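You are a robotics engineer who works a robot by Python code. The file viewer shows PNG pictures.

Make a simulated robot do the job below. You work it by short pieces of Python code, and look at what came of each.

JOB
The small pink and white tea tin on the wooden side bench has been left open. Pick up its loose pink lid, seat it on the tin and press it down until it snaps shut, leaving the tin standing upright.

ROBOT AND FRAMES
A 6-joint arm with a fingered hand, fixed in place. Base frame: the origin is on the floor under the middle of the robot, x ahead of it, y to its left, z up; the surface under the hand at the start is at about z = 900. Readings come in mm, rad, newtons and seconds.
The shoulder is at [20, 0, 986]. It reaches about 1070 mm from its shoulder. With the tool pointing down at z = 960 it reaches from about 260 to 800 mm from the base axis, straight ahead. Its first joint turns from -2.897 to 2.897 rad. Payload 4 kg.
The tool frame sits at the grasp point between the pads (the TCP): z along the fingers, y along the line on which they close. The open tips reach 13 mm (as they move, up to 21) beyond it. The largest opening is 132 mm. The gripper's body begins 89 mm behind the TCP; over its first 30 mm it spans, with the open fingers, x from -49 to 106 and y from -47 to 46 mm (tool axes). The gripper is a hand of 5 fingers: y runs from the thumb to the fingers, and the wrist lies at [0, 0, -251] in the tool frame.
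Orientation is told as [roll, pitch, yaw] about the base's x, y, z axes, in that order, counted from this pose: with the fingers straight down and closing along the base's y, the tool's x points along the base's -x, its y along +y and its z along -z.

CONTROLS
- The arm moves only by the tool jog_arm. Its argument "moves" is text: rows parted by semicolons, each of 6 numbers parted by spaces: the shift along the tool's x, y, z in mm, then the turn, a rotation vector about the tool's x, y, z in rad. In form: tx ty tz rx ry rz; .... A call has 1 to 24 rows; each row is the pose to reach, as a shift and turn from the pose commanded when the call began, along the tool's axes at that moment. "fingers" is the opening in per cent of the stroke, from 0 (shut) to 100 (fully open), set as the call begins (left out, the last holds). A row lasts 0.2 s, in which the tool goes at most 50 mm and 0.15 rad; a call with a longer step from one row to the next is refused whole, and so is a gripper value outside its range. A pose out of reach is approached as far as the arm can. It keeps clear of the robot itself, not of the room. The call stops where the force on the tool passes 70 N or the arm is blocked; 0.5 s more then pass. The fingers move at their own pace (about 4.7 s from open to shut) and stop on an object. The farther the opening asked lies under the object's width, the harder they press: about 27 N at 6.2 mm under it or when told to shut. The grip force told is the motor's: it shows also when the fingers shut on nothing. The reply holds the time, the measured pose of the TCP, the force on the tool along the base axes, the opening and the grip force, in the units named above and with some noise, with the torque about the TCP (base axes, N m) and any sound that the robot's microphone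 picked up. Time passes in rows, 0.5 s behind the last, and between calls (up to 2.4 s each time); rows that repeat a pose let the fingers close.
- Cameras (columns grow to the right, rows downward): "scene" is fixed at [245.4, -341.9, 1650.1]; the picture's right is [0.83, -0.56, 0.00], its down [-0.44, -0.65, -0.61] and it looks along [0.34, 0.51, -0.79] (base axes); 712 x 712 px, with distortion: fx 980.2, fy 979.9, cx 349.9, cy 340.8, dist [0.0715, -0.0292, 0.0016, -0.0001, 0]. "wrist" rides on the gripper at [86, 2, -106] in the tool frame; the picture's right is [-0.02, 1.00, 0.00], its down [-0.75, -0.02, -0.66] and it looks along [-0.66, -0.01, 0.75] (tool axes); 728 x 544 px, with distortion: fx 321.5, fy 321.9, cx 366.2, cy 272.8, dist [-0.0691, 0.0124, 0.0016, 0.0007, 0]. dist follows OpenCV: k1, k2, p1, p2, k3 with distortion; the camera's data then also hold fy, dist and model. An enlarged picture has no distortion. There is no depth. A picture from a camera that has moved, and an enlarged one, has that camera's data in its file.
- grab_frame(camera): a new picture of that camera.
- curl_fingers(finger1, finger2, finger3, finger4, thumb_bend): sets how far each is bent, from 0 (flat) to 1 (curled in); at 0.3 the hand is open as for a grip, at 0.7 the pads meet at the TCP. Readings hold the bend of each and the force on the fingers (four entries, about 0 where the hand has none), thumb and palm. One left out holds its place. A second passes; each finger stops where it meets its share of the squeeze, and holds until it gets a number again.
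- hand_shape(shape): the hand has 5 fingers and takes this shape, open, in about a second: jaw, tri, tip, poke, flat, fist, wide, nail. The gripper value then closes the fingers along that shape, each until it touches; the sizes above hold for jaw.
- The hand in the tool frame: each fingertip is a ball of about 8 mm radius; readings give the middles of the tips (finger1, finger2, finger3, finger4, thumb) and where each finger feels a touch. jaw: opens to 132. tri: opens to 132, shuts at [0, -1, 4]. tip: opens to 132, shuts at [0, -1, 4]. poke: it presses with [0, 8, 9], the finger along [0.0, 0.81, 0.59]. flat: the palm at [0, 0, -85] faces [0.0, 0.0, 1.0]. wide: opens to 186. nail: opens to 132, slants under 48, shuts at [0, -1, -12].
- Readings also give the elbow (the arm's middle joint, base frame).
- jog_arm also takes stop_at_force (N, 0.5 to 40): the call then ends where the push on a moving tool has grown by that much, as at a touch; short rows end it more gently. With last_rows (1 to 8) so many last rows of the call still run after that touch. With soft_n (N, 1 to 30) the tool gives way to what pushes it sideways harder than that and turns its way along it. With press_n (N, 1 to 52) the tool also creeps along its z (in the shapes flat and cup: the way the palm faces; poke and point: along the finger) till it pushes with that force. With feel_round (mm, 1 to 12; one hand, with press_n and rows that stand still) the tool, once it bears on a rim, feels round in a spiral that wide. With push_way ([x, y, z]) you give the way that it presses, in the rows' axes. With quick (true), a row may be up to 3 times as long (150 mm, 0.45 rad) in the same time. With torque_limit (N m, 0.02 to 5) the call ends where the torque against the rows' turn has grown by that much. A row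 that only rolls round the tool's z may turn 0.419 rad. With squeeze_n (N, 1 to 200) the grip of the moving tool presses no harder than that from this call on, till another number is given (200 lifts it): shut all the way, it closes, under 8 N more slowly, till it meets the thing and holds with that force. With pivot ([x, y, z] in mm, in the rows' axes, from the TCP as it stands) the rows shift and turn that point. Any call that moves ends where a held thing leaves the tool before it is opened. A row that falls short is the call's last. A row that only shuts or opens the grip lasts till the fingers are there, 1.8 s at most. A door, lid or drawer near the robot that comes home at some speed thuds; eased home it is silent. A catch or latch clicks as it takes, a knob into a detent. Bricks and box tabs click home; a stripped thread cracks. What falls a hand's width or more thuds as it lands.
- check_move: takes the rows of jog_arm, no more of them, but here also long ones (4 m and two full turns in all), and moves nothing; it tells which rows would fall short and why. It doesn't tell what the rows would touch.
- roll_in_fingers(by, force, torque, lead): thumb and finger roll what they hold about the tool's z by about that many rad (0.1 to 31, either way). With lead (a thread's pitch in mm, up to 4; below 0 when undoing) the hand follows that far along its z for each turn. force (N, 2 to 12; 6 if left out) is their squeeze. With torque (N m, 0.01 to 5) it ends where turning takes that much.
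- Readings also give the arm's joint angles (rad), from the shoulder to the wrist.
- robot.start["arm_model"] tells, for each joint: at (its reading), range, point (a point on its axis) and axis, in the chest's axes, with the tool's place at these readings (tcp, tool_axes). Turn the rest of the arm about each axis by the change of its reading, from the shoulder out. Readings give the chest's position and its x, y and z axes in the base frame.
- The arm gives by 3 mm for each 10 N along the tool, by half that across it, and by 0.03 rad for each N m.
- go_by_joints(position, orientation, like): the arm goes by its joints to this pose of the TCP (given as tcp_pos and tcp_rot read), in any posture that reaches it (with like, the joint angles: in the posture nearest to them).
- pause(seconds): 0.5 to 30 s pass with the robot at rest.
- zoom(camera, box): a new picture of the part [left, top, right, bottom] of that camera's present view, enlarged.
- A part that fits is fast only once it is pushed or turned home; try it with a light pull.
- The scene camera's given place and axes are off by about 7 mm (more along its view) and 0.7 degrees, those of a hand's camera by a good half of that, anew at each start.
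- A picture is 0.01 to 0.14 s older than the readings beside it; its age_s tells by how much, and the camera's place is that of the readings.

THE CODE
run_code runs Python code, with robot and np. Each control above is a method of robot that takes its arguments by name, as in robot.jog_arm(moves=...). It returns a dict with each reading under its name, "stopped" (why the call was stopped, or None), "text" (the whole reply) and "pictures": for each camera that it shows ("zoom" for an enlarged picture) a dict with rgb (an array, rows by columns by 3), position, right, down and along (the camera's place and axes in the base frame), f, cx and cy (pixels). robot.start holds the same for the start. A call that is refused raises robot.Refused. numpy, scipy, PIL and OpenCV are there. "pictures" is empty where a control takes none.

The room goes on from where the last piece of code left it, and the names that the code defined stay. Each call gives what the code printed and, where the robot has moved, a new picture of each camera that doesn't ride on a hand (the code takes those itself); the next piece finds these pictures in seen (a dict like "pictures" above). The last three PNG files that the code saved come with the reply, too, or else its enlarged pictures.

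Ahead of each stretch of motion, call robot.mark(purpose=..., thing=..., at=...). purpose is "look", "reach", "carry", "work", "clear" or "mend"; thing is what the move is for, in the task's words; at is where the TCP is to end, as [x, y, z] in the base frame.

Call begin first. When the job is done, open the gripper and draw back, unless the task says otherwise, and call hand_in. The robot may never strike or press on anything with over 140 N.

Request:
begin()

```text
The code runs in /workdir/runs/start0.
t: 0.0
tcp_pos: [488.5, 159.5, 1156.3]
tcp_rot: [0.0, -0.001, 0.001]
wrist_force: [0.6, 0.4, -0.2]
moment: [-0.03, 0.01, 0.03]
width: 131.7
grip_force: 0.0
shape: jaw
bend: [0.3, 0.3, 0.3, 0.3, 0.3]
finger forces: [0.0, 0.0, 0.0, 0.1, 0.0, 0.1]
fingertips: [[34.8, 74.6, 4.9], [12.0, 74.5, 5.7], [-12.2, 74.7, 4.6], [-35.3, 74.5, 5.3], [0.2, -76.3, 2.9]]
joint angles: [-0.328, 0.209, 0.0, 1.513, 0.0, 1.419, -1.243]
elbow: [148.0, 42.4, 1422.1]
chest position: [-0.2, 2.1, 986.1]
chest axes: [[1.0, 0.0, 0.0], [0.0, 1.0, 0.0], [0.0, 0.0, 1.0]]
at 0 s; pictures: scene
```

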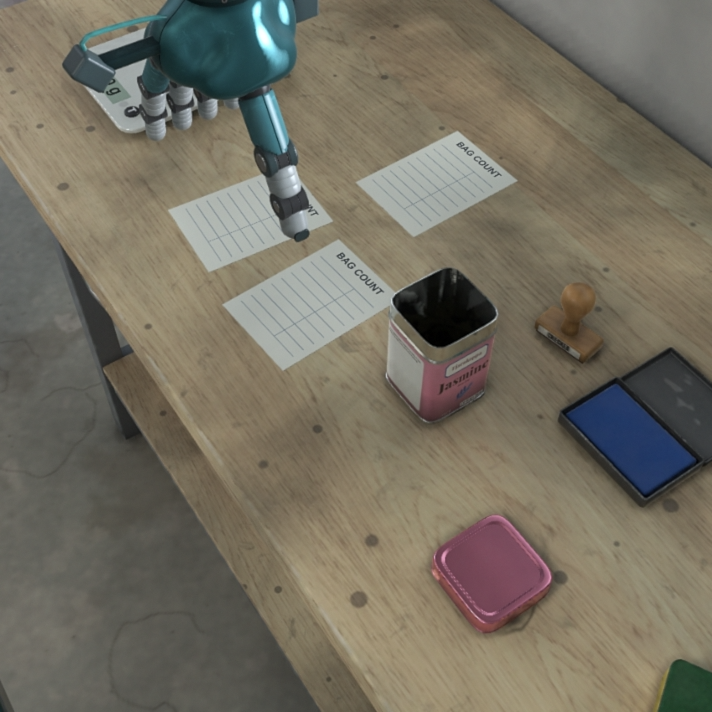

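```python
from PIL import Image
import cv2
print(robot.start.keys())
print(robot.start['arm_model'])
p=robot.start['pictures']['scene']
print({k:v for k,v in p.items() if k!='rgb'})
z1=robot.zoom(camera='scene',box=[360,255,530,435])
z2=robot.zoom(camera='scene',box=[412,493,572,653])
w=robot.grab_frame(camera='wrist')
for n,z in (('z1',z1),('z2',z2),('w0',w)):
    for k,q in z['pictures'].items():
        print(n,k,q['rgb'].shape,{a:b for a,b in q.items() if a!='rgb'})
        Image.fromarray(q['rgb']).save(n+'.png')
```

```text
dict_keys(['stopped', 'text', 't', 'tcp_pos', 'tcp_rot', 'wrist_force', 'moment', 'width', 'grip_force', 'shape', 'bend', 'finger forces', 'fingertips', 'joint angles', 'elbow', 'chest position', 'chest axes', 'pictures', 'arm_model'])
{'at': [-0.32777, 0.21014, 0.0, 1.5125, -0.0007, 1.41895, -1.24215], 'range': [[-2.86234, 2.86234], [-1.46608, 2.05949], [0.0, 0.0], [0.03491, 2.56563], [-1.46608, 1.46608], [-2.00713, 2.00713], [-3.00197, 3.00197]], 'point': [[20.0, 0.0, -176.1], [20.0, 0.0, 0.0], [46.9, 9.2, 133.4], [147.2, 43.3, 436.3], [408.6, 132.2, 434.9], [487.3, 159.0, 422.1], [487.3, 159.0, 352.1]], 'axis': [[0.0, 0.0, -1.0], [-0.322, 0.9467, 0.0], [0.0, 0.0, 0.0], [-0.322, 0.9467, 0.0], [-0.1432, -0.0487, -0.9885], [-0.3227, 0.9465, 0.0001], [0.0, 0.0001, -1.0]], 'slides': [False, False, False, False, False, False, False], 'tcp': [487.3, 159.0, 170.8], 'tool_axes': [[-1.0, -0.0001, 0.0], [-0.0001, 1.0, 0.0001], [0.0, 0.0001, -1.0]]}
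{'position': array([ 245.4, -341.9, 1650.1]), 'right': array([ 0.8281, -0.5606,  0.    ]), 'down': array([-0.443 , -0.6543, -0.6129]), 'along': array([ 0.3436,  0.5075, -0.7902]), 'f': 980.2, 'cx': 349.9, 'cy': 340.8, 'fy': 979.9, 'dist': array([ 0.0715, -0.0292,  0.0016, -0.0001,  0.    ]), 'model': 'radial', 'age_s': 0.076}
z1 zoom (712, 712, 3) {'position': array([ 245.4, -341.9, 1650.1]), 'right': array([ 0.8281, -0.5606,  0.    ]), 'down': array([-0.443 , -0.6543, -0.6129]), 'along': array([ 0.3436,  0.5075, -0.7902]), 'f': 3879.0, 'cx': -19.6, 'cy': 339.5, 'age_s': 0.076}
z2 zoom (712, 712, 3) {'position': array([ 245.4, -341.9, 1650.1]), 'right': array([ 0.8281, -0.5606,  0.    ]), 'down': array([-0.443 , -0.6543, -0.6129]), 'along': array([ 0.3436,  0.5075, -0.7902]), 'f': 4381.7, 'cx': -275.4, 'cy': -674.2, 'age_s': 0.076}
w0 wrist (544, 728, 3) {'position': array([ 402.9,  161.7, 1262.5]), 'right': array([2.050e-02, 9.998e-01, 3.000e-04]), 'down': array([ 0.7527, -0.0157,  0.6581]), 'along': array([ 0.658 , -0.0133, -0.7529]), 'f': 321.5, 'cx': 366.2, 'cy': 272.8, 'fy': 321.9, 'dist': array([-0.0691,  0.0124,  0.0016,  0.0007,  0.    ]), 'model': 'radial', 'age_s': 0.022}
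at 0 s; pictures: z1.png, z2.png, w0.png
```

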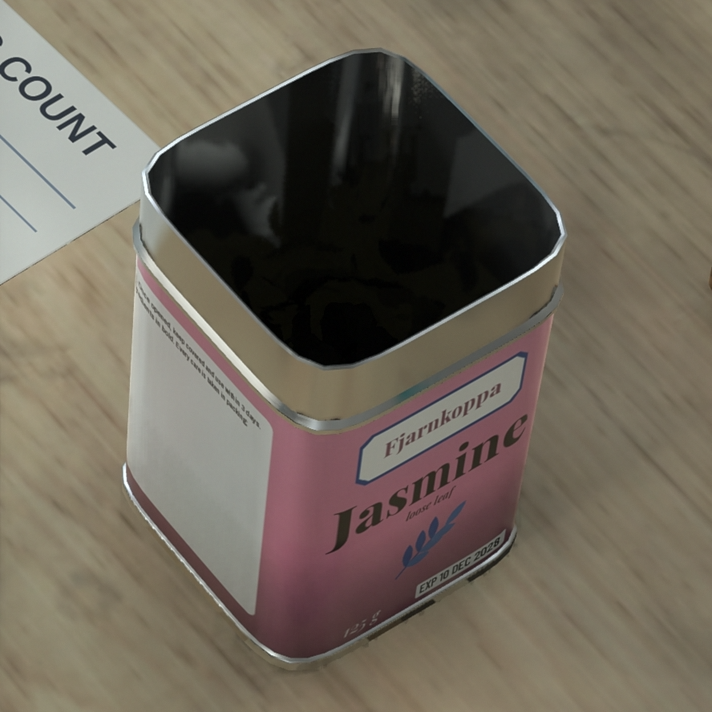

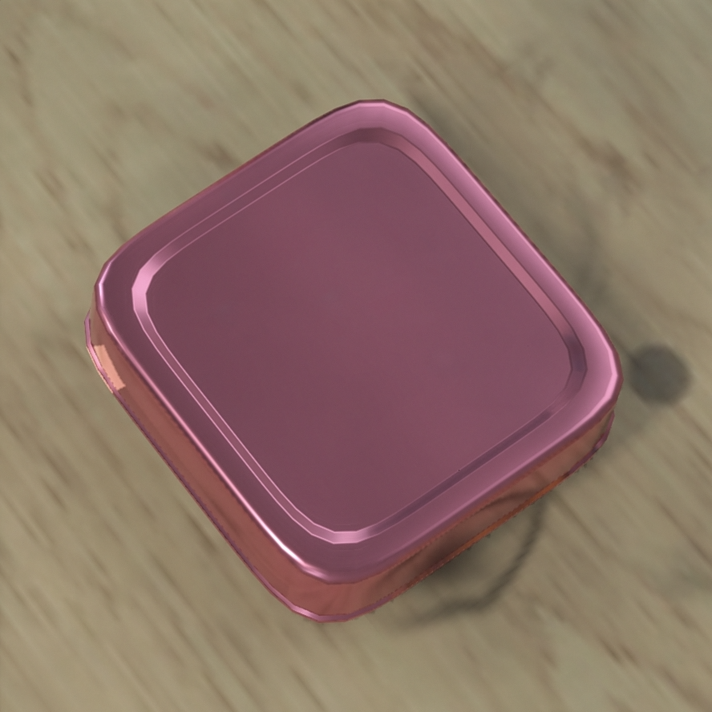

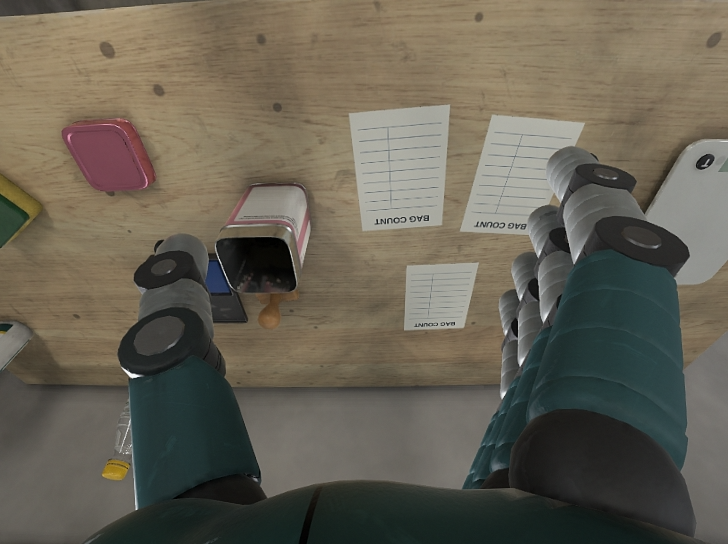

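```python
P={}
P['s0']=robot.start['pictures']['scene']; P['z1']=z1['pictures']['zoom']; P['z2']=z2['pictures']['zoom']; P['w0']=w['pictures']['wrist']
def zoom(name,cam,box,save=True):
    r=robot.zoom(camera=cam,box=box); q=r['pictures']['zoom']; P[name]=q
    if save: Image.fromarray(q['rgb']).save(name+'.png')
    print(name,q['rgb'].shape,q['f'],q['cx'],q['cy'])
    return q
zoom('wz1','wrist',[195,170,335,310])
zoom('wz2','wrist',[50,100,170,210])
zoom('wz3','wrist',[330,90,600,345])
```

```text
wz1 (543, 728, 3) 1215.4 756.0 400.1
wz2 (543, 728, 3) 1415.2 1565.1 828.2
wz3 (543, 728, 3) 650.3 151.3 392.0
at 0 s; pictures: wz1.png, wz2.png, wz3.png
```

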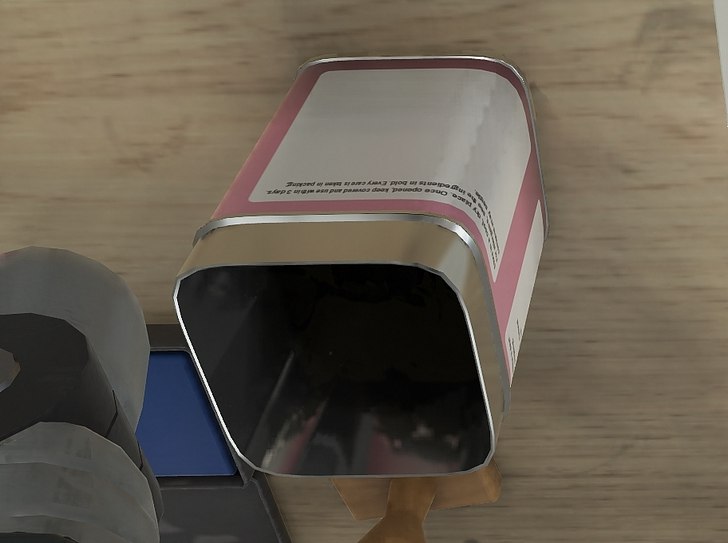

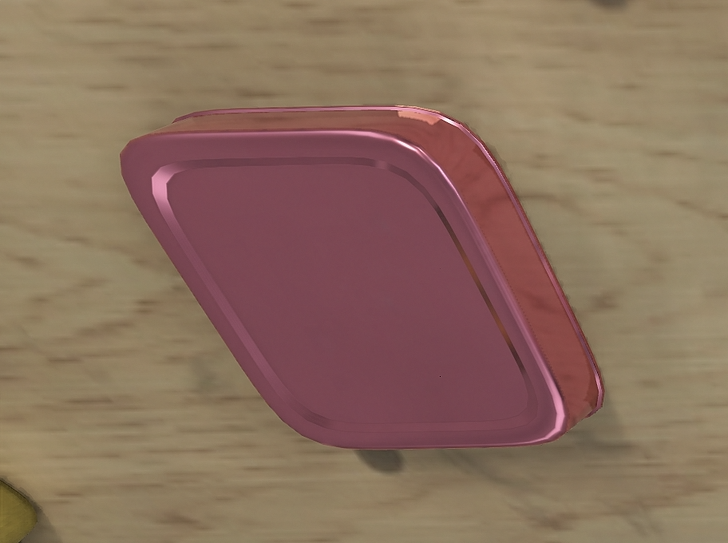

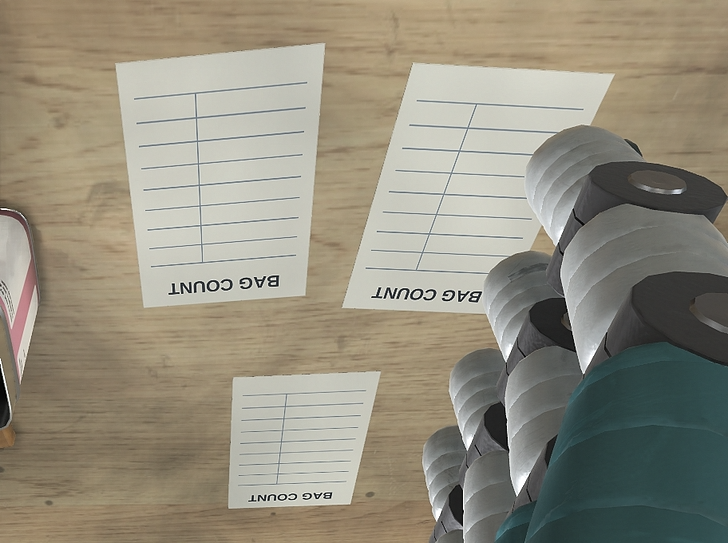

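```python
zoom('z3','scene',[160,110,530,400])
zoom('z4','scene',[50,0,330,260])
zoom('z5','scene',[280,400,600,712])
```

```text
z3 (712, 712, 3) 1891.2 365.3 520.9
z4 (712, 712, 3) 2508.7 762.4 892.3
z5 (712, 712, 3) 2189.7 155.9 -116.9
at 0 s; pictures: z3.png, z4.png, z5.png
```

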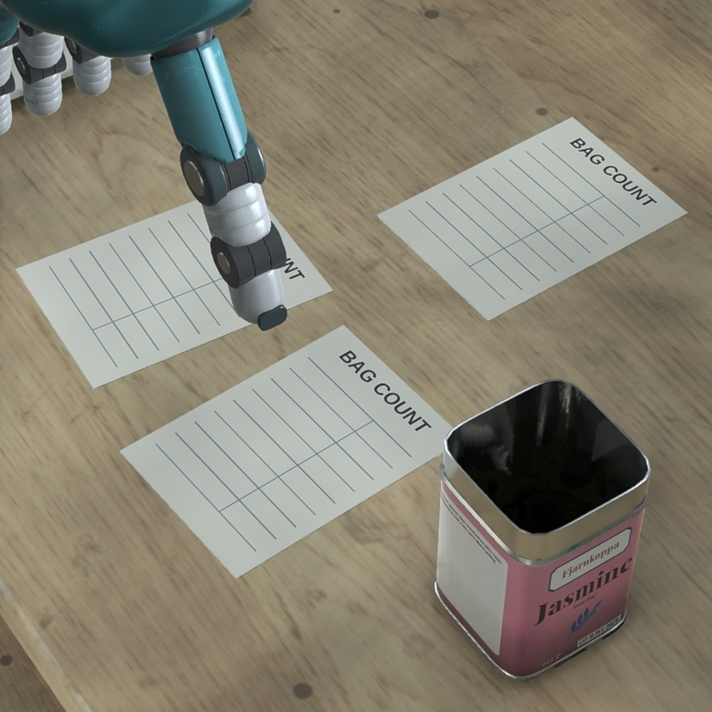

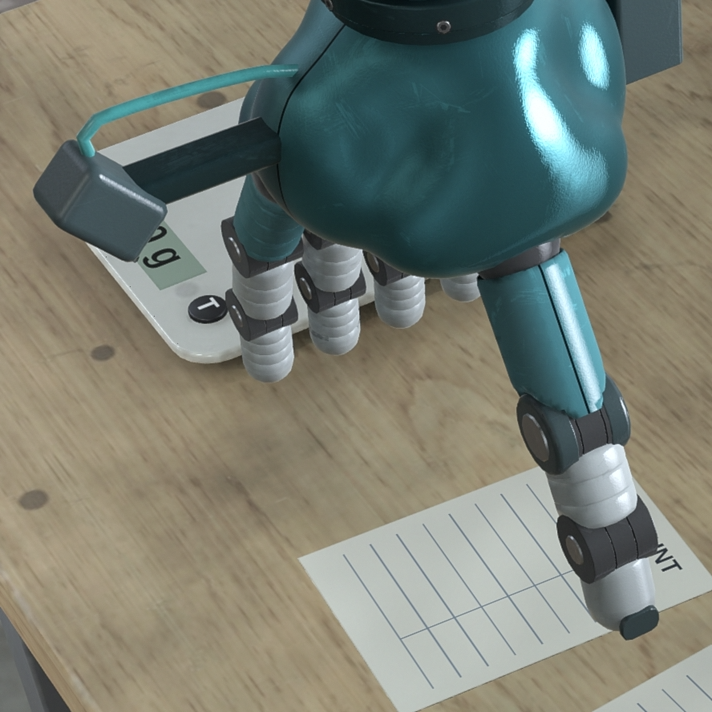

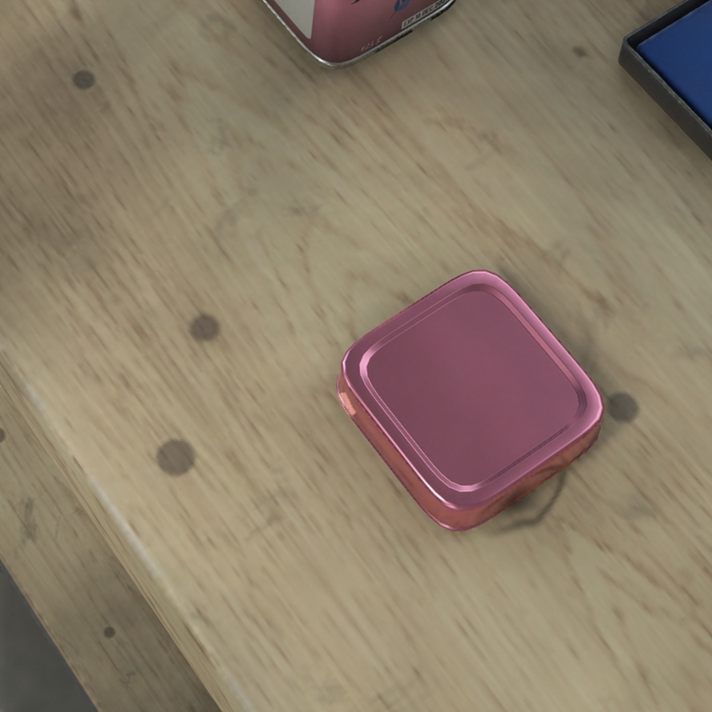

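```python
from scipy.spatial.transform import Rotation as Rot
from scipy.optimize import least_squares
def camR(c): 
    M=np.array([c['right'],c['down'],c['along']],float)
    u,s,vt=np.linalg.svd(M); return u@vt
def Kd(c):
    K=np.array([[c['f'],0,c['cx']],[0,c.get('fy',c['f']),c['cy']],[0,0,1.]]); d=np.array(c.get('dist',np.zeros(5)),float); return K,d
def ray(c,uv):
    K,d=Kd(c); n=cv2.undistortPoints(np.array(uv,float).reshape(-1,1,2),K,d).reshape(-1,2)
    r=np.c_[n,np.ones(len(n))]@camR(c); return r/np.linalg.norm(r,axis=1,keepdims=True)
def proj(c,X):
    K,d=Kd(c); Y=(np.array(X,float).reshape(-1,3)-c['position'])@camR(c).T
    return cv2.projectPoints(Y,np.zeros(3),np.zeros(3),K,d)[0].reshape(-1,2)
def onz(c,uv,z):
    r=ray(c,uv); t=(z-c['position'][2])/r[:,2]; return c['position']+r*t[:,None]
def tri(obs):
    A=np.zeros((3,3));b=np.zeros(3);L=[]
    for c,uv in obs:
        r=ray(c,uv)[0]; M=np.eye(3)-np.outer(r,r); A+=M; b+=M@c['position']; L.append((M,c['position']))
    X=np.linalg.solve(A,b); return X,[np.linalg.norm(M@(X-o)) for M,o in L]
np.set_printoptions(precision=2,suppress=True,linewidth=160)
pairs=[(('z3',(120.5,451.5)),('wz3',(325.5,43))),
(('z3',(236.5,578)),('wz3',(115.5,63.5))),
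(('z3',(344,325)),('wz3',(305,295.5))),
(('z3',(16,269.5)),('wz3',(615,73.5))),
(('z3',(94.5,388)),('wz3',(413,63))),
(('z3',(333,290)),('wz3',(342.5,307.5))),
(('z3',(377,215.5)),('wz3',(380.5,371.5))),
(('z3',(488.5,320)),('wz3',(233,377.5))),
(('z3',(572.5,117)),('wz3',(350.5,504))),
(('z3',(687.5,212.5)),('wz3',(228.5,508))),
(('z5',(175.5,457)),('w0',(107,49))),
(('z5',(204,327)),('w0',(158.5,90))),
(('z5',(83,79)),('w0',(261,38.5))),
(('z5',(622,407)),('wz2',(380,458))),
]
for a,b in pairs:
    print(tri([(P[a[0]],a[1]),(P[b[0]],b[1])]), onz(P[a[0]],a[1],900), onz(P[b[0]],b[1],900))
```

```text
(array([489.71, 247.3 , 901.39]), [np.float64(2.047809408274898), np.float64(2.0478094082746585)]) [[492.27 248.36 900.  ]] [[487.96 247.88 900.  ]]
(array([495.41, 141.66, 906.45]), [np.float64(1.7172628743956762), np.float64(1.7172628743955192)]) [[499.39 145.94 900.  ]] [[495.29 141.52 900.  ]]
(array([637.11, 257.45, 901.19]), [np.float64(0.05834404751015609), np.float64(0.058344047510271946)]) [[637.8  258.44 900.  ]] [[637.81 257.75 900.  ]]
(array([510.22, 405.7 , 891.24]), [np.float64(2.3285232170175436), np.float64(2.328523217017474)]) [[509.51 396.91 900.  ]] [[505.4 400.2 900. ]]
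(array([500.16, 293.8 , 900.71]), [np.float64(2.1031609421638073), np.float64(2.1031609421638753)]) [[502.58 294.41 900.  ]] [[498.2  294.24 900.  ]]
(array([647.42, 283.79, 900.39]), [np.float64(0.05332201755966839), np.float64(0.0533220175595423)]) [[647.57 284.08 900.  ]] [[647.74 283.95 900.  ]]
(array([702.03, 320.06, 900.55]), [np.float64(0.8507495645192377), np.float64(0.8507495645191511)]) [[701.46 319.76 900.  ]] [[703.53 320.84 900.  ]]
(array([702.93, 214.17, 904.41]), [np.float64(0.2630753067603986), np.float64(0.2630753067604435)]) [[705.34 217.26 900.  ]] [[706.96 214.91 900.  ]]
(array([845.95, 323.2 , 903.76]), [np.float64(1.674543202962087), np.float64(1.674543202962022)]) [[847.18 324.64 900.  ]] [[852.97 326.25 900.  ]]
(array([847.4 , 218.69, 905.66]), [np.float64(1.1998008826323963), np.float64(1.199800882632459)]) [[850.61 221.79 900.  ]] [[856.24 220.23 900.  ]]
(array([425.74, -84.43, 911.21]), [np.float64(2.1812304169136594), np.float64(2.1812304169136887)]) [[430.72 -80.77 900.  ]] [[424.26 -91.6  900.  ]]
(array([463.53, -48.73, 910.81]), [np.float64(1.706239266148355), np.float64(1.7062392661482697)]) [[468.5 -44.5 900. ]] [[463.62 -54.72 900.  ]]
(array([450.8 ,  61.36, 933.39]), [np.float64(29.36505701663224), np.float64(29.365057016632452)]) [[490.75  73.22 900.  ]] [[424.9   62.24 900.  ]]
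(array([ 571.44, -159.33,  911.61]), [np.float64(0.19267636207571986), np.float64(0.1926763620757501)]) [[ 576.78 -156.44  900.  ]] [[ 576.8  -169.89  900.  ]]
at 0 s; pictures: none, as the robot has not moved
```

```python
def ortho(c,z,x0,x1,y0,y1,s=1.0):
    xs=np.arange(x1,x0,-s); ys=np.arange(y1,y0,-s)
    Y,X=np.meshgrid(ys,xs)
    pts=np.c_[X.ravel(),Y.ravel(),np.full(X.size,z)]
    Yc=(pts-c['position'])@camR(c).T
    K,d=Kd(c); x=Yc[:,0]/Yc[:,2]; y=Yc[:,1]/Yc[:,2]; r2=x*x+y*y
    rad=1+d[0]*r2+d[1]*r2*r2
    u=(x*rad+2*d[2]*x*y+d[3]*(r2+2*x*x))*K[0,0]+K[0,2]; v=(y*rad+d[2]*(r2+2*y*y)+2*d[3]*x*y)*K[1,1]+K[1,2]
    u[Yc[:,2]<=0]=-1
    return cv2.remap(c['rgb'],u.reshape(X.shape).astype(np.float32),v.reshape(X.shape).astype(np.float32),cv2.INTER_CUBIC)
a=ortho(P['s0'],900,350,1000,-350,600); b=ortho(P['w0'],900,350,1000,-350,600)
Image.fromarray(np.vstack([a,b])).save('o.png')
```

```text
at 0 s; pictures: o.png
```

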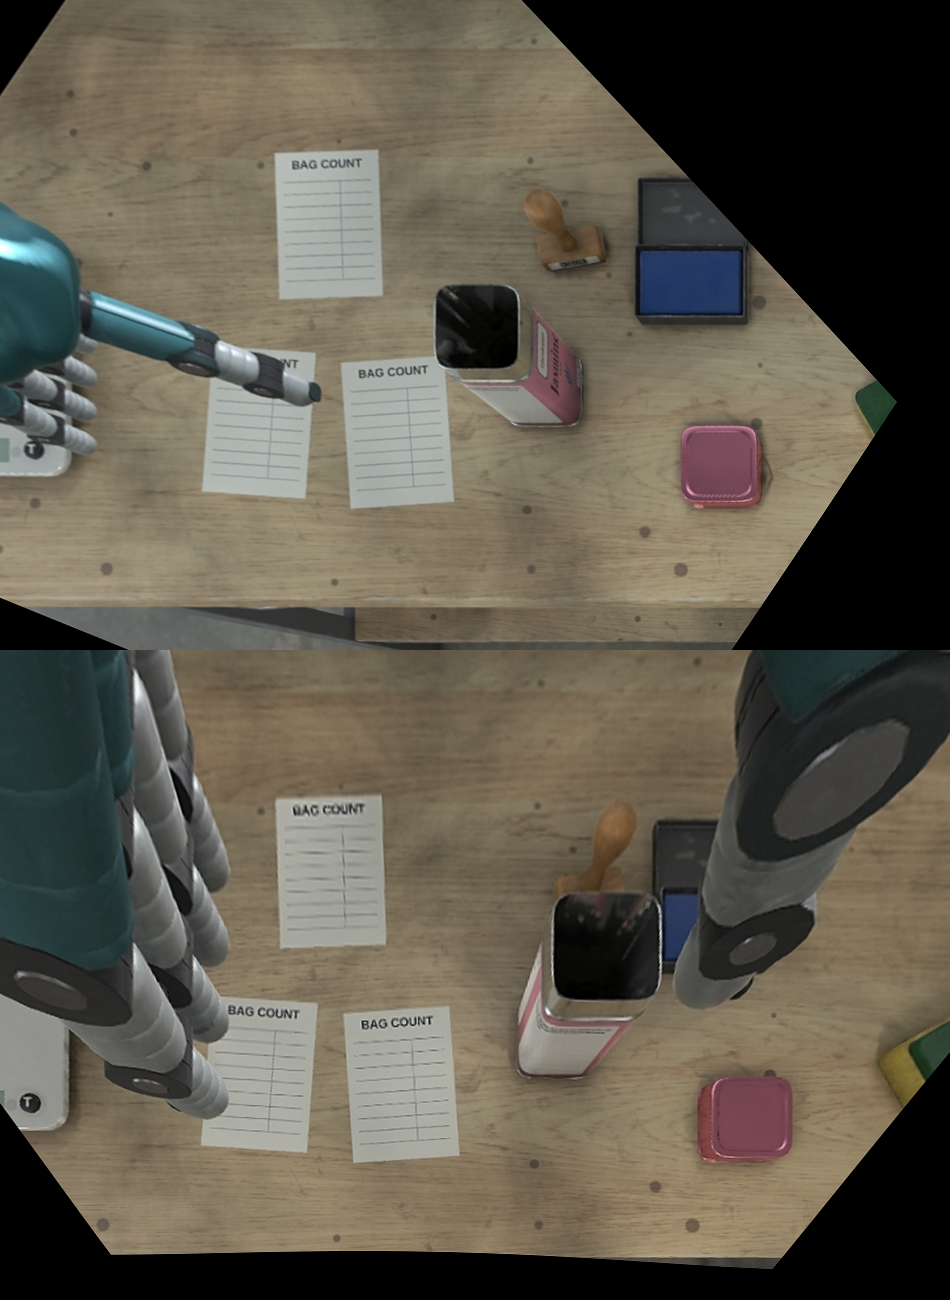

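```python
def match_patch(c1,c2,xy,z,half=14,srch=16,s=0.5,xy2=None):
    if xy2 is None: xy2=xy
    a=ortho(c1,z,xy[0]-half,xy[0]+half,xy[1]-half,xy[1]+half,s).astype(np.float32).mean(2)
    H=half+srch
    b=ortho(c2,z,xy2[0]-H,xy2[0]+H,xy2[1]-H,xy2[1]+H,s).astype(np.float32).mean(2)
    r=cv2.matchTemplate(b,a,cv2.TM_CCOEFF_NORMED); i,j=np.unravel_index(r.argmax(),r.shape)
    if i in(0,r.shape[0]-1) or j in (0,r.shape[1]-1): return None
    di=0.5*(r[i-1,j]-r[i+1,j])/(r[i-1,j]-2*r[i,j]+r[i+1,j]); dj=0.5*(r[i,j-1]-r[i,j+1])/(r[i,j-1]-2*r[i,j]+r[i,j+1])
    x2=xy2[0]+srch-(i+di)*s; y2=xy2[1]+srch-(j+dj)*s
    return proj(c1,[xy[0],xy[1],z])[0],proj(c2,[x2,y2,z])[0],r[i,j],(x2-xy[0],y2-xy[1])
feat=[(106,568),(334,582),(531,569),(527,510),(645,532),(681,569),(530,160),(589,173),(351,508),(454,501),(342,362),(203,490),(305,497),(315,352),(279,298),(382,295),(275,153),(378,150),(534,41),(758,364),(413,486),(268,478),(343,279)]
M0=[]
for u,v in feat:
    xy=(1000-v,600-u); m=match_patch(P['s0'],P['w0'],xy,900,srch=20)
    print(xy,None if m is None else (round(float(m[2]),2),np.array(m[3])))
    if m is not None and m[2]>0.7: M0.append((xy,m[0],m[1]))
```

```text
(432, 494) (0.39, array([ -6.33, -17.16]))
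(418, 266) (0.75, array([-4.78, -2.07]))
(431, 69) (0.97, array([-5.79, -7.34]))
(490, 73) (0.98, array([-4.16, -7.22]))
(468, -45) (0.99, array([ -4.8 , -10.59]))
(431, -81) (0.99, array([ -5.74, -11.56]))
(840, 70) (0.96, array([ 4.37, -7.09]))
(827, 11) (0.62, array([  4.48, -16.16]))
(492, 249) (0.99, array([-4.21, -2.79]))
(499, 146) (0.99, array([-4.04, -5.6 ]))
(638, 258) (0.99, array([-0.63, -2.5 ]))
(510, 397) (0.99, array([-3.93,  1.18]))
(503, 295) (0.99, array([-3.99, -1.51]))
(648, 285) (0.99, array([-0.32, -1.87]))
(702, 321) (0.99, array([ 1.05, -0.88]))
(705, 218) (0.99, array([ 1.12, -3.34]))
(847, 325) (0.99, array([ 4.44, -0.78]))
(850, 222) (0.99, array([ 4.73, -3.5 ]))
(959, 66) (0.86, array([ 7.37, -7.08]))
(636, -158) (0.96, array([ -0.35, -13.67]))
(514, 187) (0.91, array([-3.56, -4.39]))
(522, 332) (0.87, array([ -4.49, -16.24]))
(721, 257) (0.88, array([ 1.7 , -2.33]))
at 0 s; pictures: none, as the robot has not moved
```

```python
M0=[m for m in M0 if m[0] not in [(522,332)]]
R0=np.diag([-1.,1,-1])
def toolR(rpy): return Rot.from_euler('xyz',rpy).as_matrix()@R0
st=robot.start
tips=np.array([[35,74.5,5],[12,74.5,5],[-12,74.5,5],[-35,74.5,5],[0,-76.3,3]])
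tw=tips@toolR(st['tcp_rot']).T+np.array(st['tcp_pos'])
def draw_sph(c,Xs,r,img=None,col=(255,0,0)):
    im=c['rgb'].copy() if img is None else img
    for X in Xs:
        d=X-c['position']; d/=np.linalg.norm(d); a=np.cross(d,[0.3,0.2,1]); a/=np.linalg.norm(a); b=np.cross(d,a)
        t=np.linspace(0,2*np.pi,60); pts=X+r*(np.outer(np.cos(t),a)+np.outer(np.sin(t),b))
        cv2.polylines(im,[np.round(proj(c,pts)*16).astype(np.int32)],True,col,1,cv2.LINE_AA,4)
    return im
zoom('z6','scene',[130,70,250,190],False); zoom('z7','scene',[235,140,355,260],False)
Image.fromarray(np.hstack([draw_sph(P['z6'],tw,8),draw_sph(P['z7'],tw,8)])).save('a.png')
Image.fromarray(cv2.resize(draw_sph(P['w0'],tw,8),None,fx=2,fy=2)).save('b.png')
```

```text
z6 (712, 712, 3) 5840.2 1303.9 1606.9
z7 (712, 712, 3) 5823.9 681.6 1191.3
at 0 s; pictures: a.png, b.png
```

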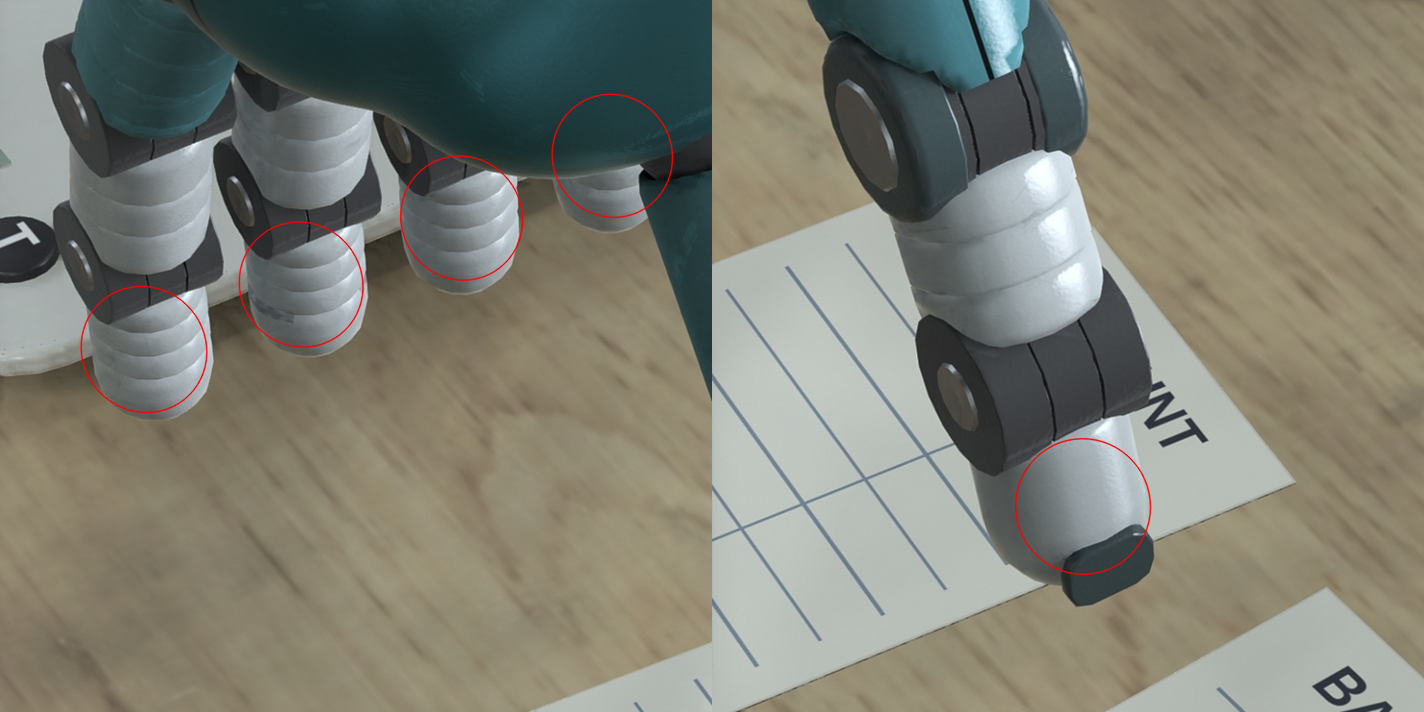

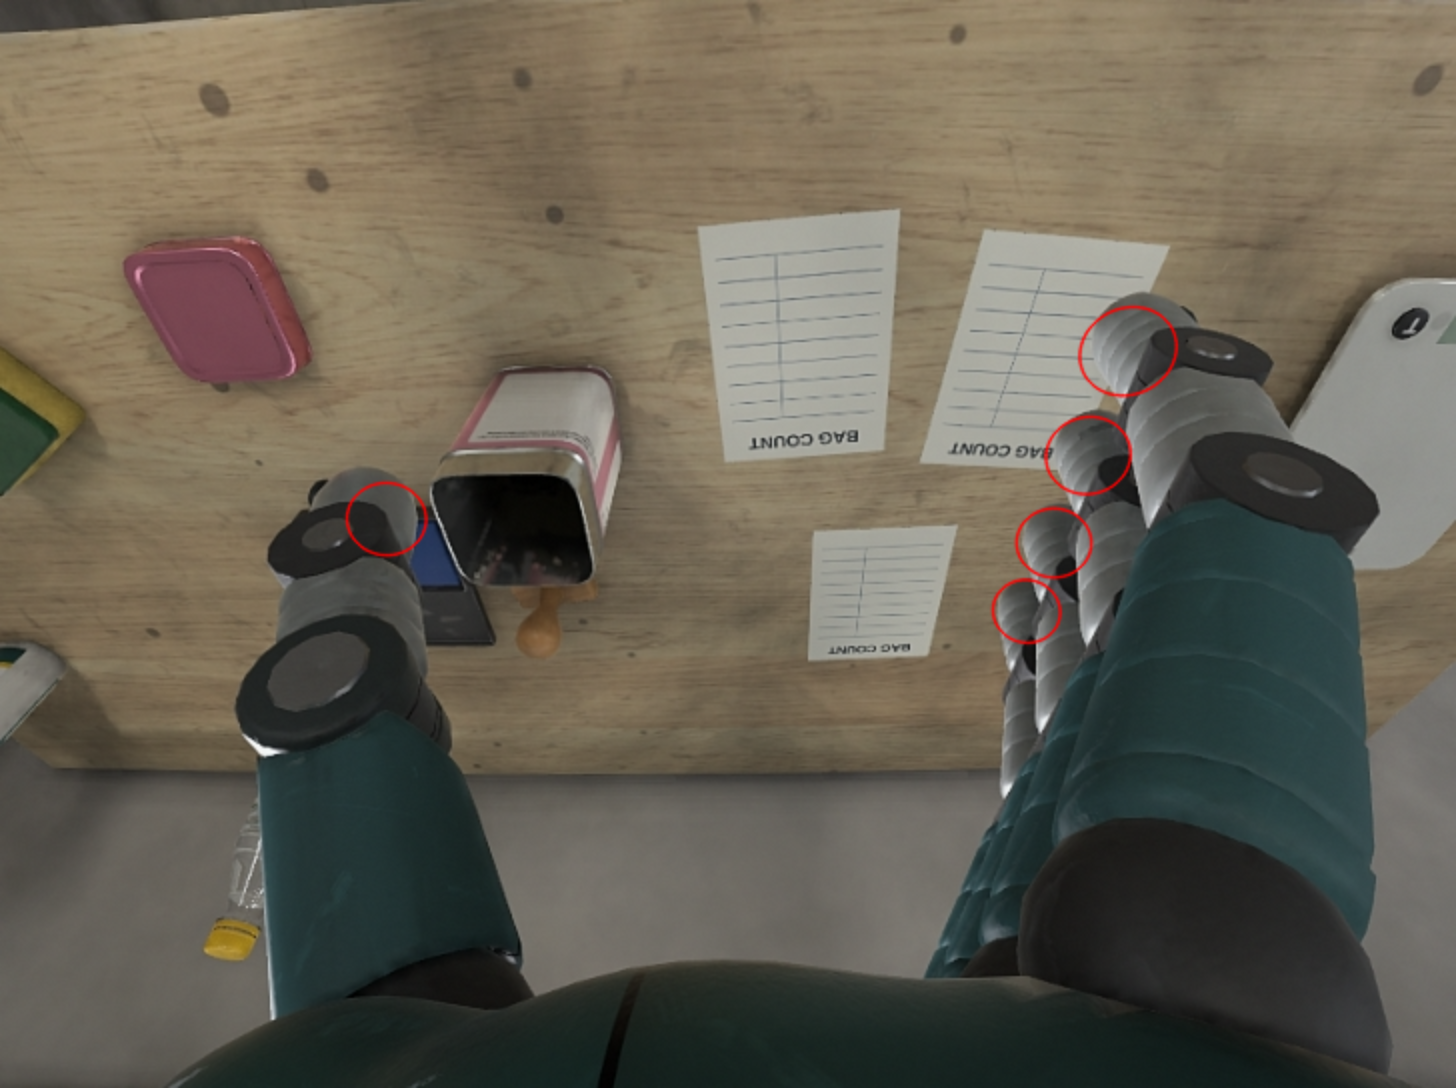

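```python
zoom('wz4','wrist',[480,130,640,330],False); zoom('wz5','wrist',[125,215,245,315],False)
Image.fromarray(cv2.resize(draw_sph(P['wz4'],tw[:4],7.8),None,fx=2,fy=2)).save('a.png')
Image.fromarray(draw_sph(P['wz5'],tw[4:],9.7)).save('b.png')
```

```text
wz4 (543, 728, 3) 824.7 -156.2 390.0
wz5 (543, 728, 3) 1677.4 1340.2 315.7
at 0 s; pictures: a.png, b.png
```

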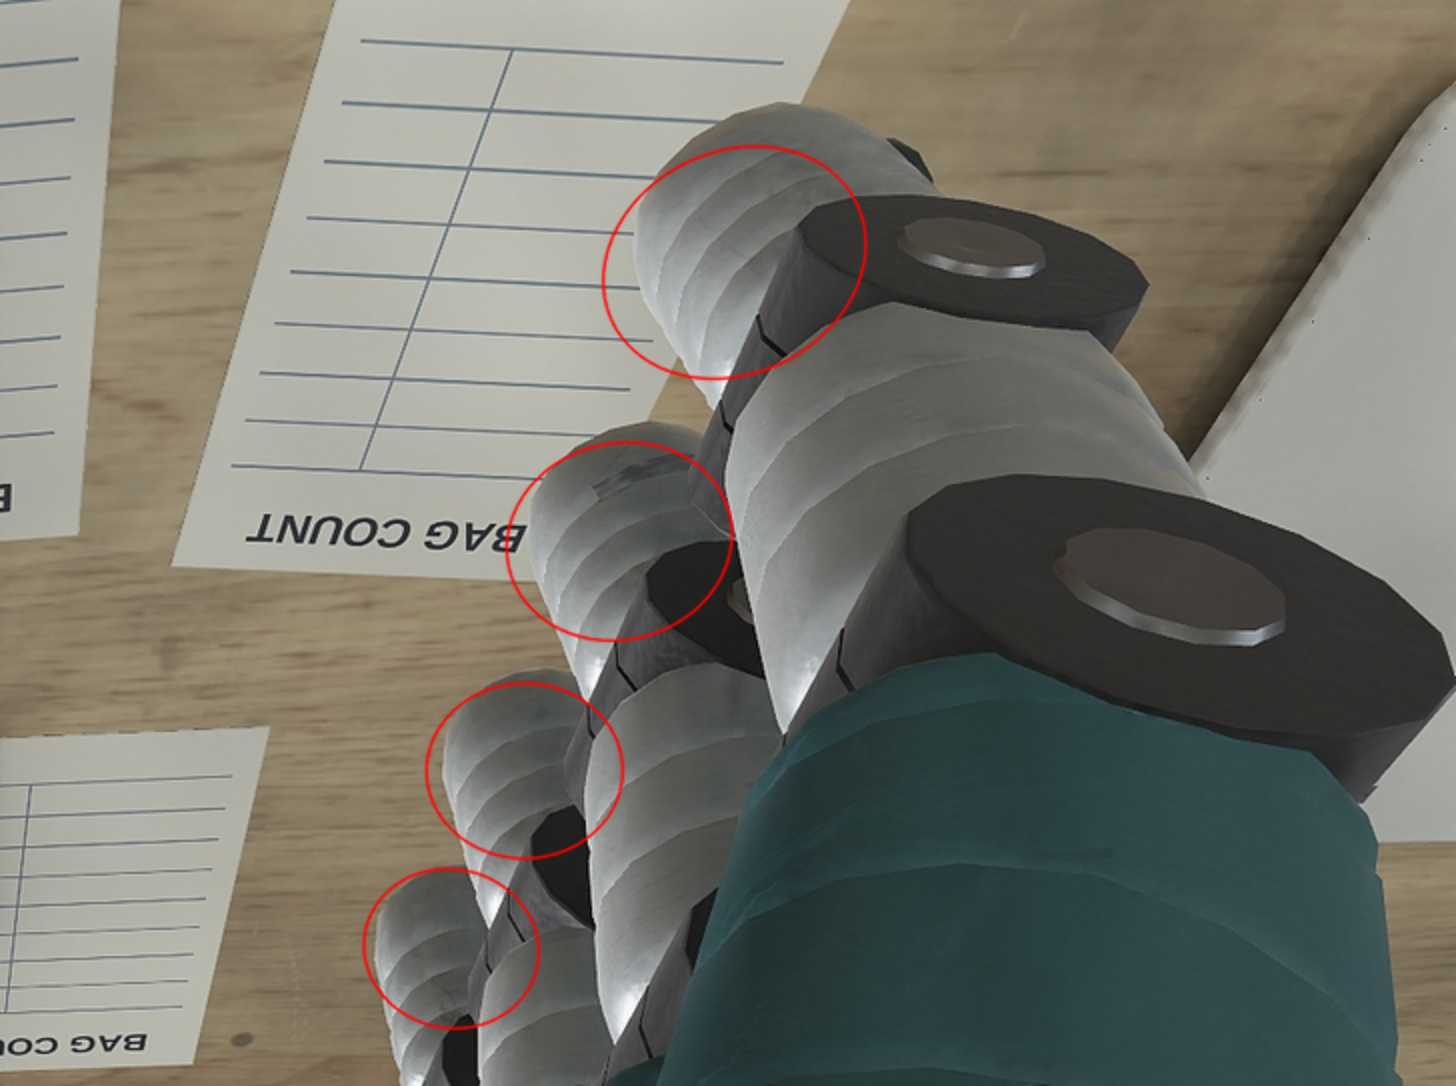

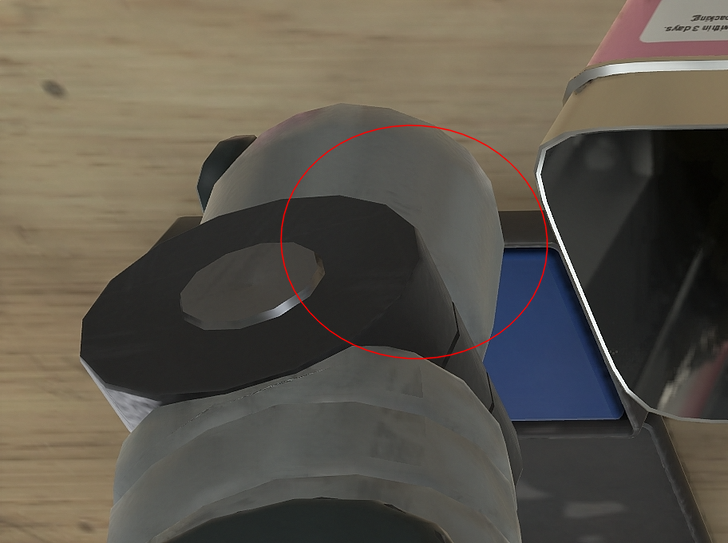

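```python
def corr(c,p):
    # p: shift in camera axes (3), rotvec in camera axes (3)
    Rm=camR(c); c2=dict(c); c2['position']=np.array(c['position'],float)+p[:3]@Rm
    Rn=Rot.from_rotvec(p[3:6]).as_matrix().T@Rm
    c2['right'],c2['down'],c2['along']=Rn; return c2
def iswrist(n): return n.startswith('w')
known=[('z6',(153,360),tw[0]),('z6',(308,297),tw[1]),('z6',(461,236),tw[2]),('z6',(610,175),tw[3]),('z7',(350,507),tw[4]),
('wz4',(385,112),tw[0]),('wz4',(322.5,261),tw[1]),('wz4',(272,378.5),tw[2]),('wz4',(233,473),tw[3]),('wz5',(366,226),tw[4])]
plane=[[('s0',m[1]),('w0',m[2])] for m in M0]
def C(n,x=None):
    x=cal if x is None else x
    return corr(P[n],x[6:12] if iswrist(n) else x[:6])
def res(x):
    r=[x[:3]/[5,5,9],x[3:6]/0.009,x[6:9]/[3,3,5],x[9:12]/0.005,[(x[12]-900)/8]]
    cs={}
    def g(n):
        if n not in cs: cs[n]=C(n,x)
        return cs[n]
    for n,uv,X in known:
        c=g(n); d=ray(c,uv)[0]; v=X-c['position']; r.append((v-d*(d@v))/0.7)
    for tr in plane:
        Q=np.array([onz(g(n),uv,x[12])[0,:2] for n,uv in tr]); r.append(((Q-Q.mean(0))/0.25).ravel())
    return np.concatenate(r)
s=least_squares(res,np.r_[np.zeros(12),900],x_scale=[1]*3+[.002]*3+[1]*3+[.002]*3+[1],loss='soft_l1'); cal=s.x
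print(cal[:3],np.degrees(cal[3:6]),cal[6:9],np.degrees(cal[9:12]),cal[12]); print(res(cal))
print(np.sqrt(np.diag(np.linalg.inv(s.jac.T@s.jac))))
Q=[onz(C(a[0]),a[1],cal[12])[0] for a,b in pairs[:10]]
for i,j in[(0,1),(0,2),(3,4),(4,5),(6,7),(6,8),(7,9),(8,9)]: print(np.linalg.norm(Q[i]-Q[j]))
```

```text
[  3.32   1.65 -14.57] [ 0.02 -0.06 -0.11] [0.5  0.77 5.21] [-0.09  0.14 -0.05] 901.8759418853838
[ 0.66  0.33 -1.62  0.05 -0.11 -0.22  0.17  0.26  1.04 -0.32  0.5  -0.18  0.23 -0.71  0.24 -0.02 -0.8   0.37  0.06  0.27  0.36  0.55  0.11  0.44  0.57  0.91
 -0.77 -0.22  0.32 -0.27 -0.04 -0.11 -0.27 -0.26  0.26 -0.3   0.02 -0.23 -0.28 -0.44  0.12  0.39 -0.2  -2.61 -0.25  2.61  0.25  0.02 -0.22 -0.02  0.22 -0.09
 -0.16  0.09  0.16  0.02  0.04 -0.02 -0.04 -0.12 -0.14  0.12  0.14  0.43 -0.14 -0.43  0.14  0.06  0.29 -0.06 -0.29  0.12  0.51 -0.12 -0.51  0.28  0.14 -0.28
 -0.14  0.39 -0.17 -0.39  0.17  0.18  0.08 -0.18 -0.08  0.11  0.24 -0.11 -0.24 -0.05 -0.    0.05  0.    0.13 -0.19 -0.13  0.19 -0.06 -0.1   0.06  0.1  -0.22
  0.32  0.22 -0.32 -0.01 -0.21  0.01  0.21  0.13  0.3  -0.13 -0.3  -0.08  0.26  0.08 -0.26 -0.32 -0.26  0.32  0.26]
[2.18 1.31 4.42 0.   0.   0.   0.58 0.37 0.68 0.   0.   0.   2.12]
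103.87323825795957
147.64243409020418
103.9625322327132
147.1111878192856
103.80546259376224
147.61973631453813
147.1469016003777
104.14472067560432
at 0 s; pictures: none, as the robot has not moved
```

```python
def sdf(Q,cx,cy,th,a,b,r):
    c,s=np.cos(th),np.sin(th); d=Q[:,:2]-[cx,cy]; u=np.abs(d@[c,s])-(a/2-r); v=np.abs(d@[-s,c])-(b/2-r)
    return np.hypot(np.maximum(u,0),np.maximum(v,0))+np.minimum(np.maximum(u,v),0)-r
def rsq(cx,cy,th,a,b,r,z,n=8):
    pts=[]
    for k,(sx,sy) in enumerate([(1,1),(-1,1),(-1,-1),(1,-1)]):
        for t in np.linspace(k*np.pi/2,(k+1)*np.pi/2,n): pts.append([sx*(a/2-r)+r*np.cos(t),sy*(b/2-r)+r*np.sin(t)])
    pts=np.array(pts); c,s=np.cos(th),np.sin(th)
    return np.c_[pts@np.array([[c,s],[-s,c]])+[cx,cy],np.full(len(pts),z)]
def over(c,curves,sc=2,cols=[(0,255,0),(255,255,0),(0,255,255),(255,0,0),(0,0,255)]):
    im=cv2.resize(c['rgb'],None,fx=sc,fy=sc,interpolation=cv2.INTER_CUBIC)
    for i,X in enumerate(curves):
        cv2.polylines(im,[np.round(((proj(c,X)+0.5)*sc-0.5)*16).astype(np.int32)],True,cols[i%len(cols)],1,cv2.LINE_AA,4)
    return im
rim={'z1':[(200,127),(260,94.5),(320,62),(380,48),(440,91),(500,153),(550,204),(566,236),(520,283),(450,321),(390,354),(325,370),(260,327),(200,257),(160,211),(143,175)],
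'wz1':[(250,262.5),(320,262),(390,262),(442,273),(470,325),(485,390),(495,445),(470,474),(400,477),(300,477),(235,466),(210,400),(185,335),(173,292),(186,272)]}
def rr(x):
    return np.concatenate([sdf(onz(C(n),uv,x[6]),*x[:6]) for n,uv in rim.items()])
s=least_squares(rr,[605,50,0,70,70,12,1010]); tin=s.x; print(tin,np.degrees(tin[2]),rr(tin))
Image.fromarray(over(C('z1'),[rsq(*tin),rsq(*tin[:3],tin[3]+2,tin[4]+2,tin[5]+1,cal[12]),rsq(*tin[:3],tin[3]+2,tin[4]+2,tin[5]+1,tin[6]-18)])).save('a.png')
Image.fromarray(over(C('wz1'),[rsq(*tin),rsq(*tin[:3],tin[3]+2,tin[4]+2,tin[5]+1,cal[12]),rsq(*tin[:3],tin[3]+2,tin[4]+2,tin[5]+1,tin[6]-18)])).save('b.png')
```

```text
[ 611.03   49.28   -0.02   72.64   73.86   12.72 1014.53] -0.9746264065226999 [-0.82 -0.25  0.32 -0.51 -1.11 -1.04 -0.87 -0.53  0.18  0.27  0.44 -0.17  0.64  0.35  0.26 -0.09  0.05  0.16  0.12 -0.01  0.01  0.59  0.43  0.48  0.85  0.77
  2.82 -0.43 -0.61 -1.15 -1.17]
at 0 s; pictures: a.png, b.png
```

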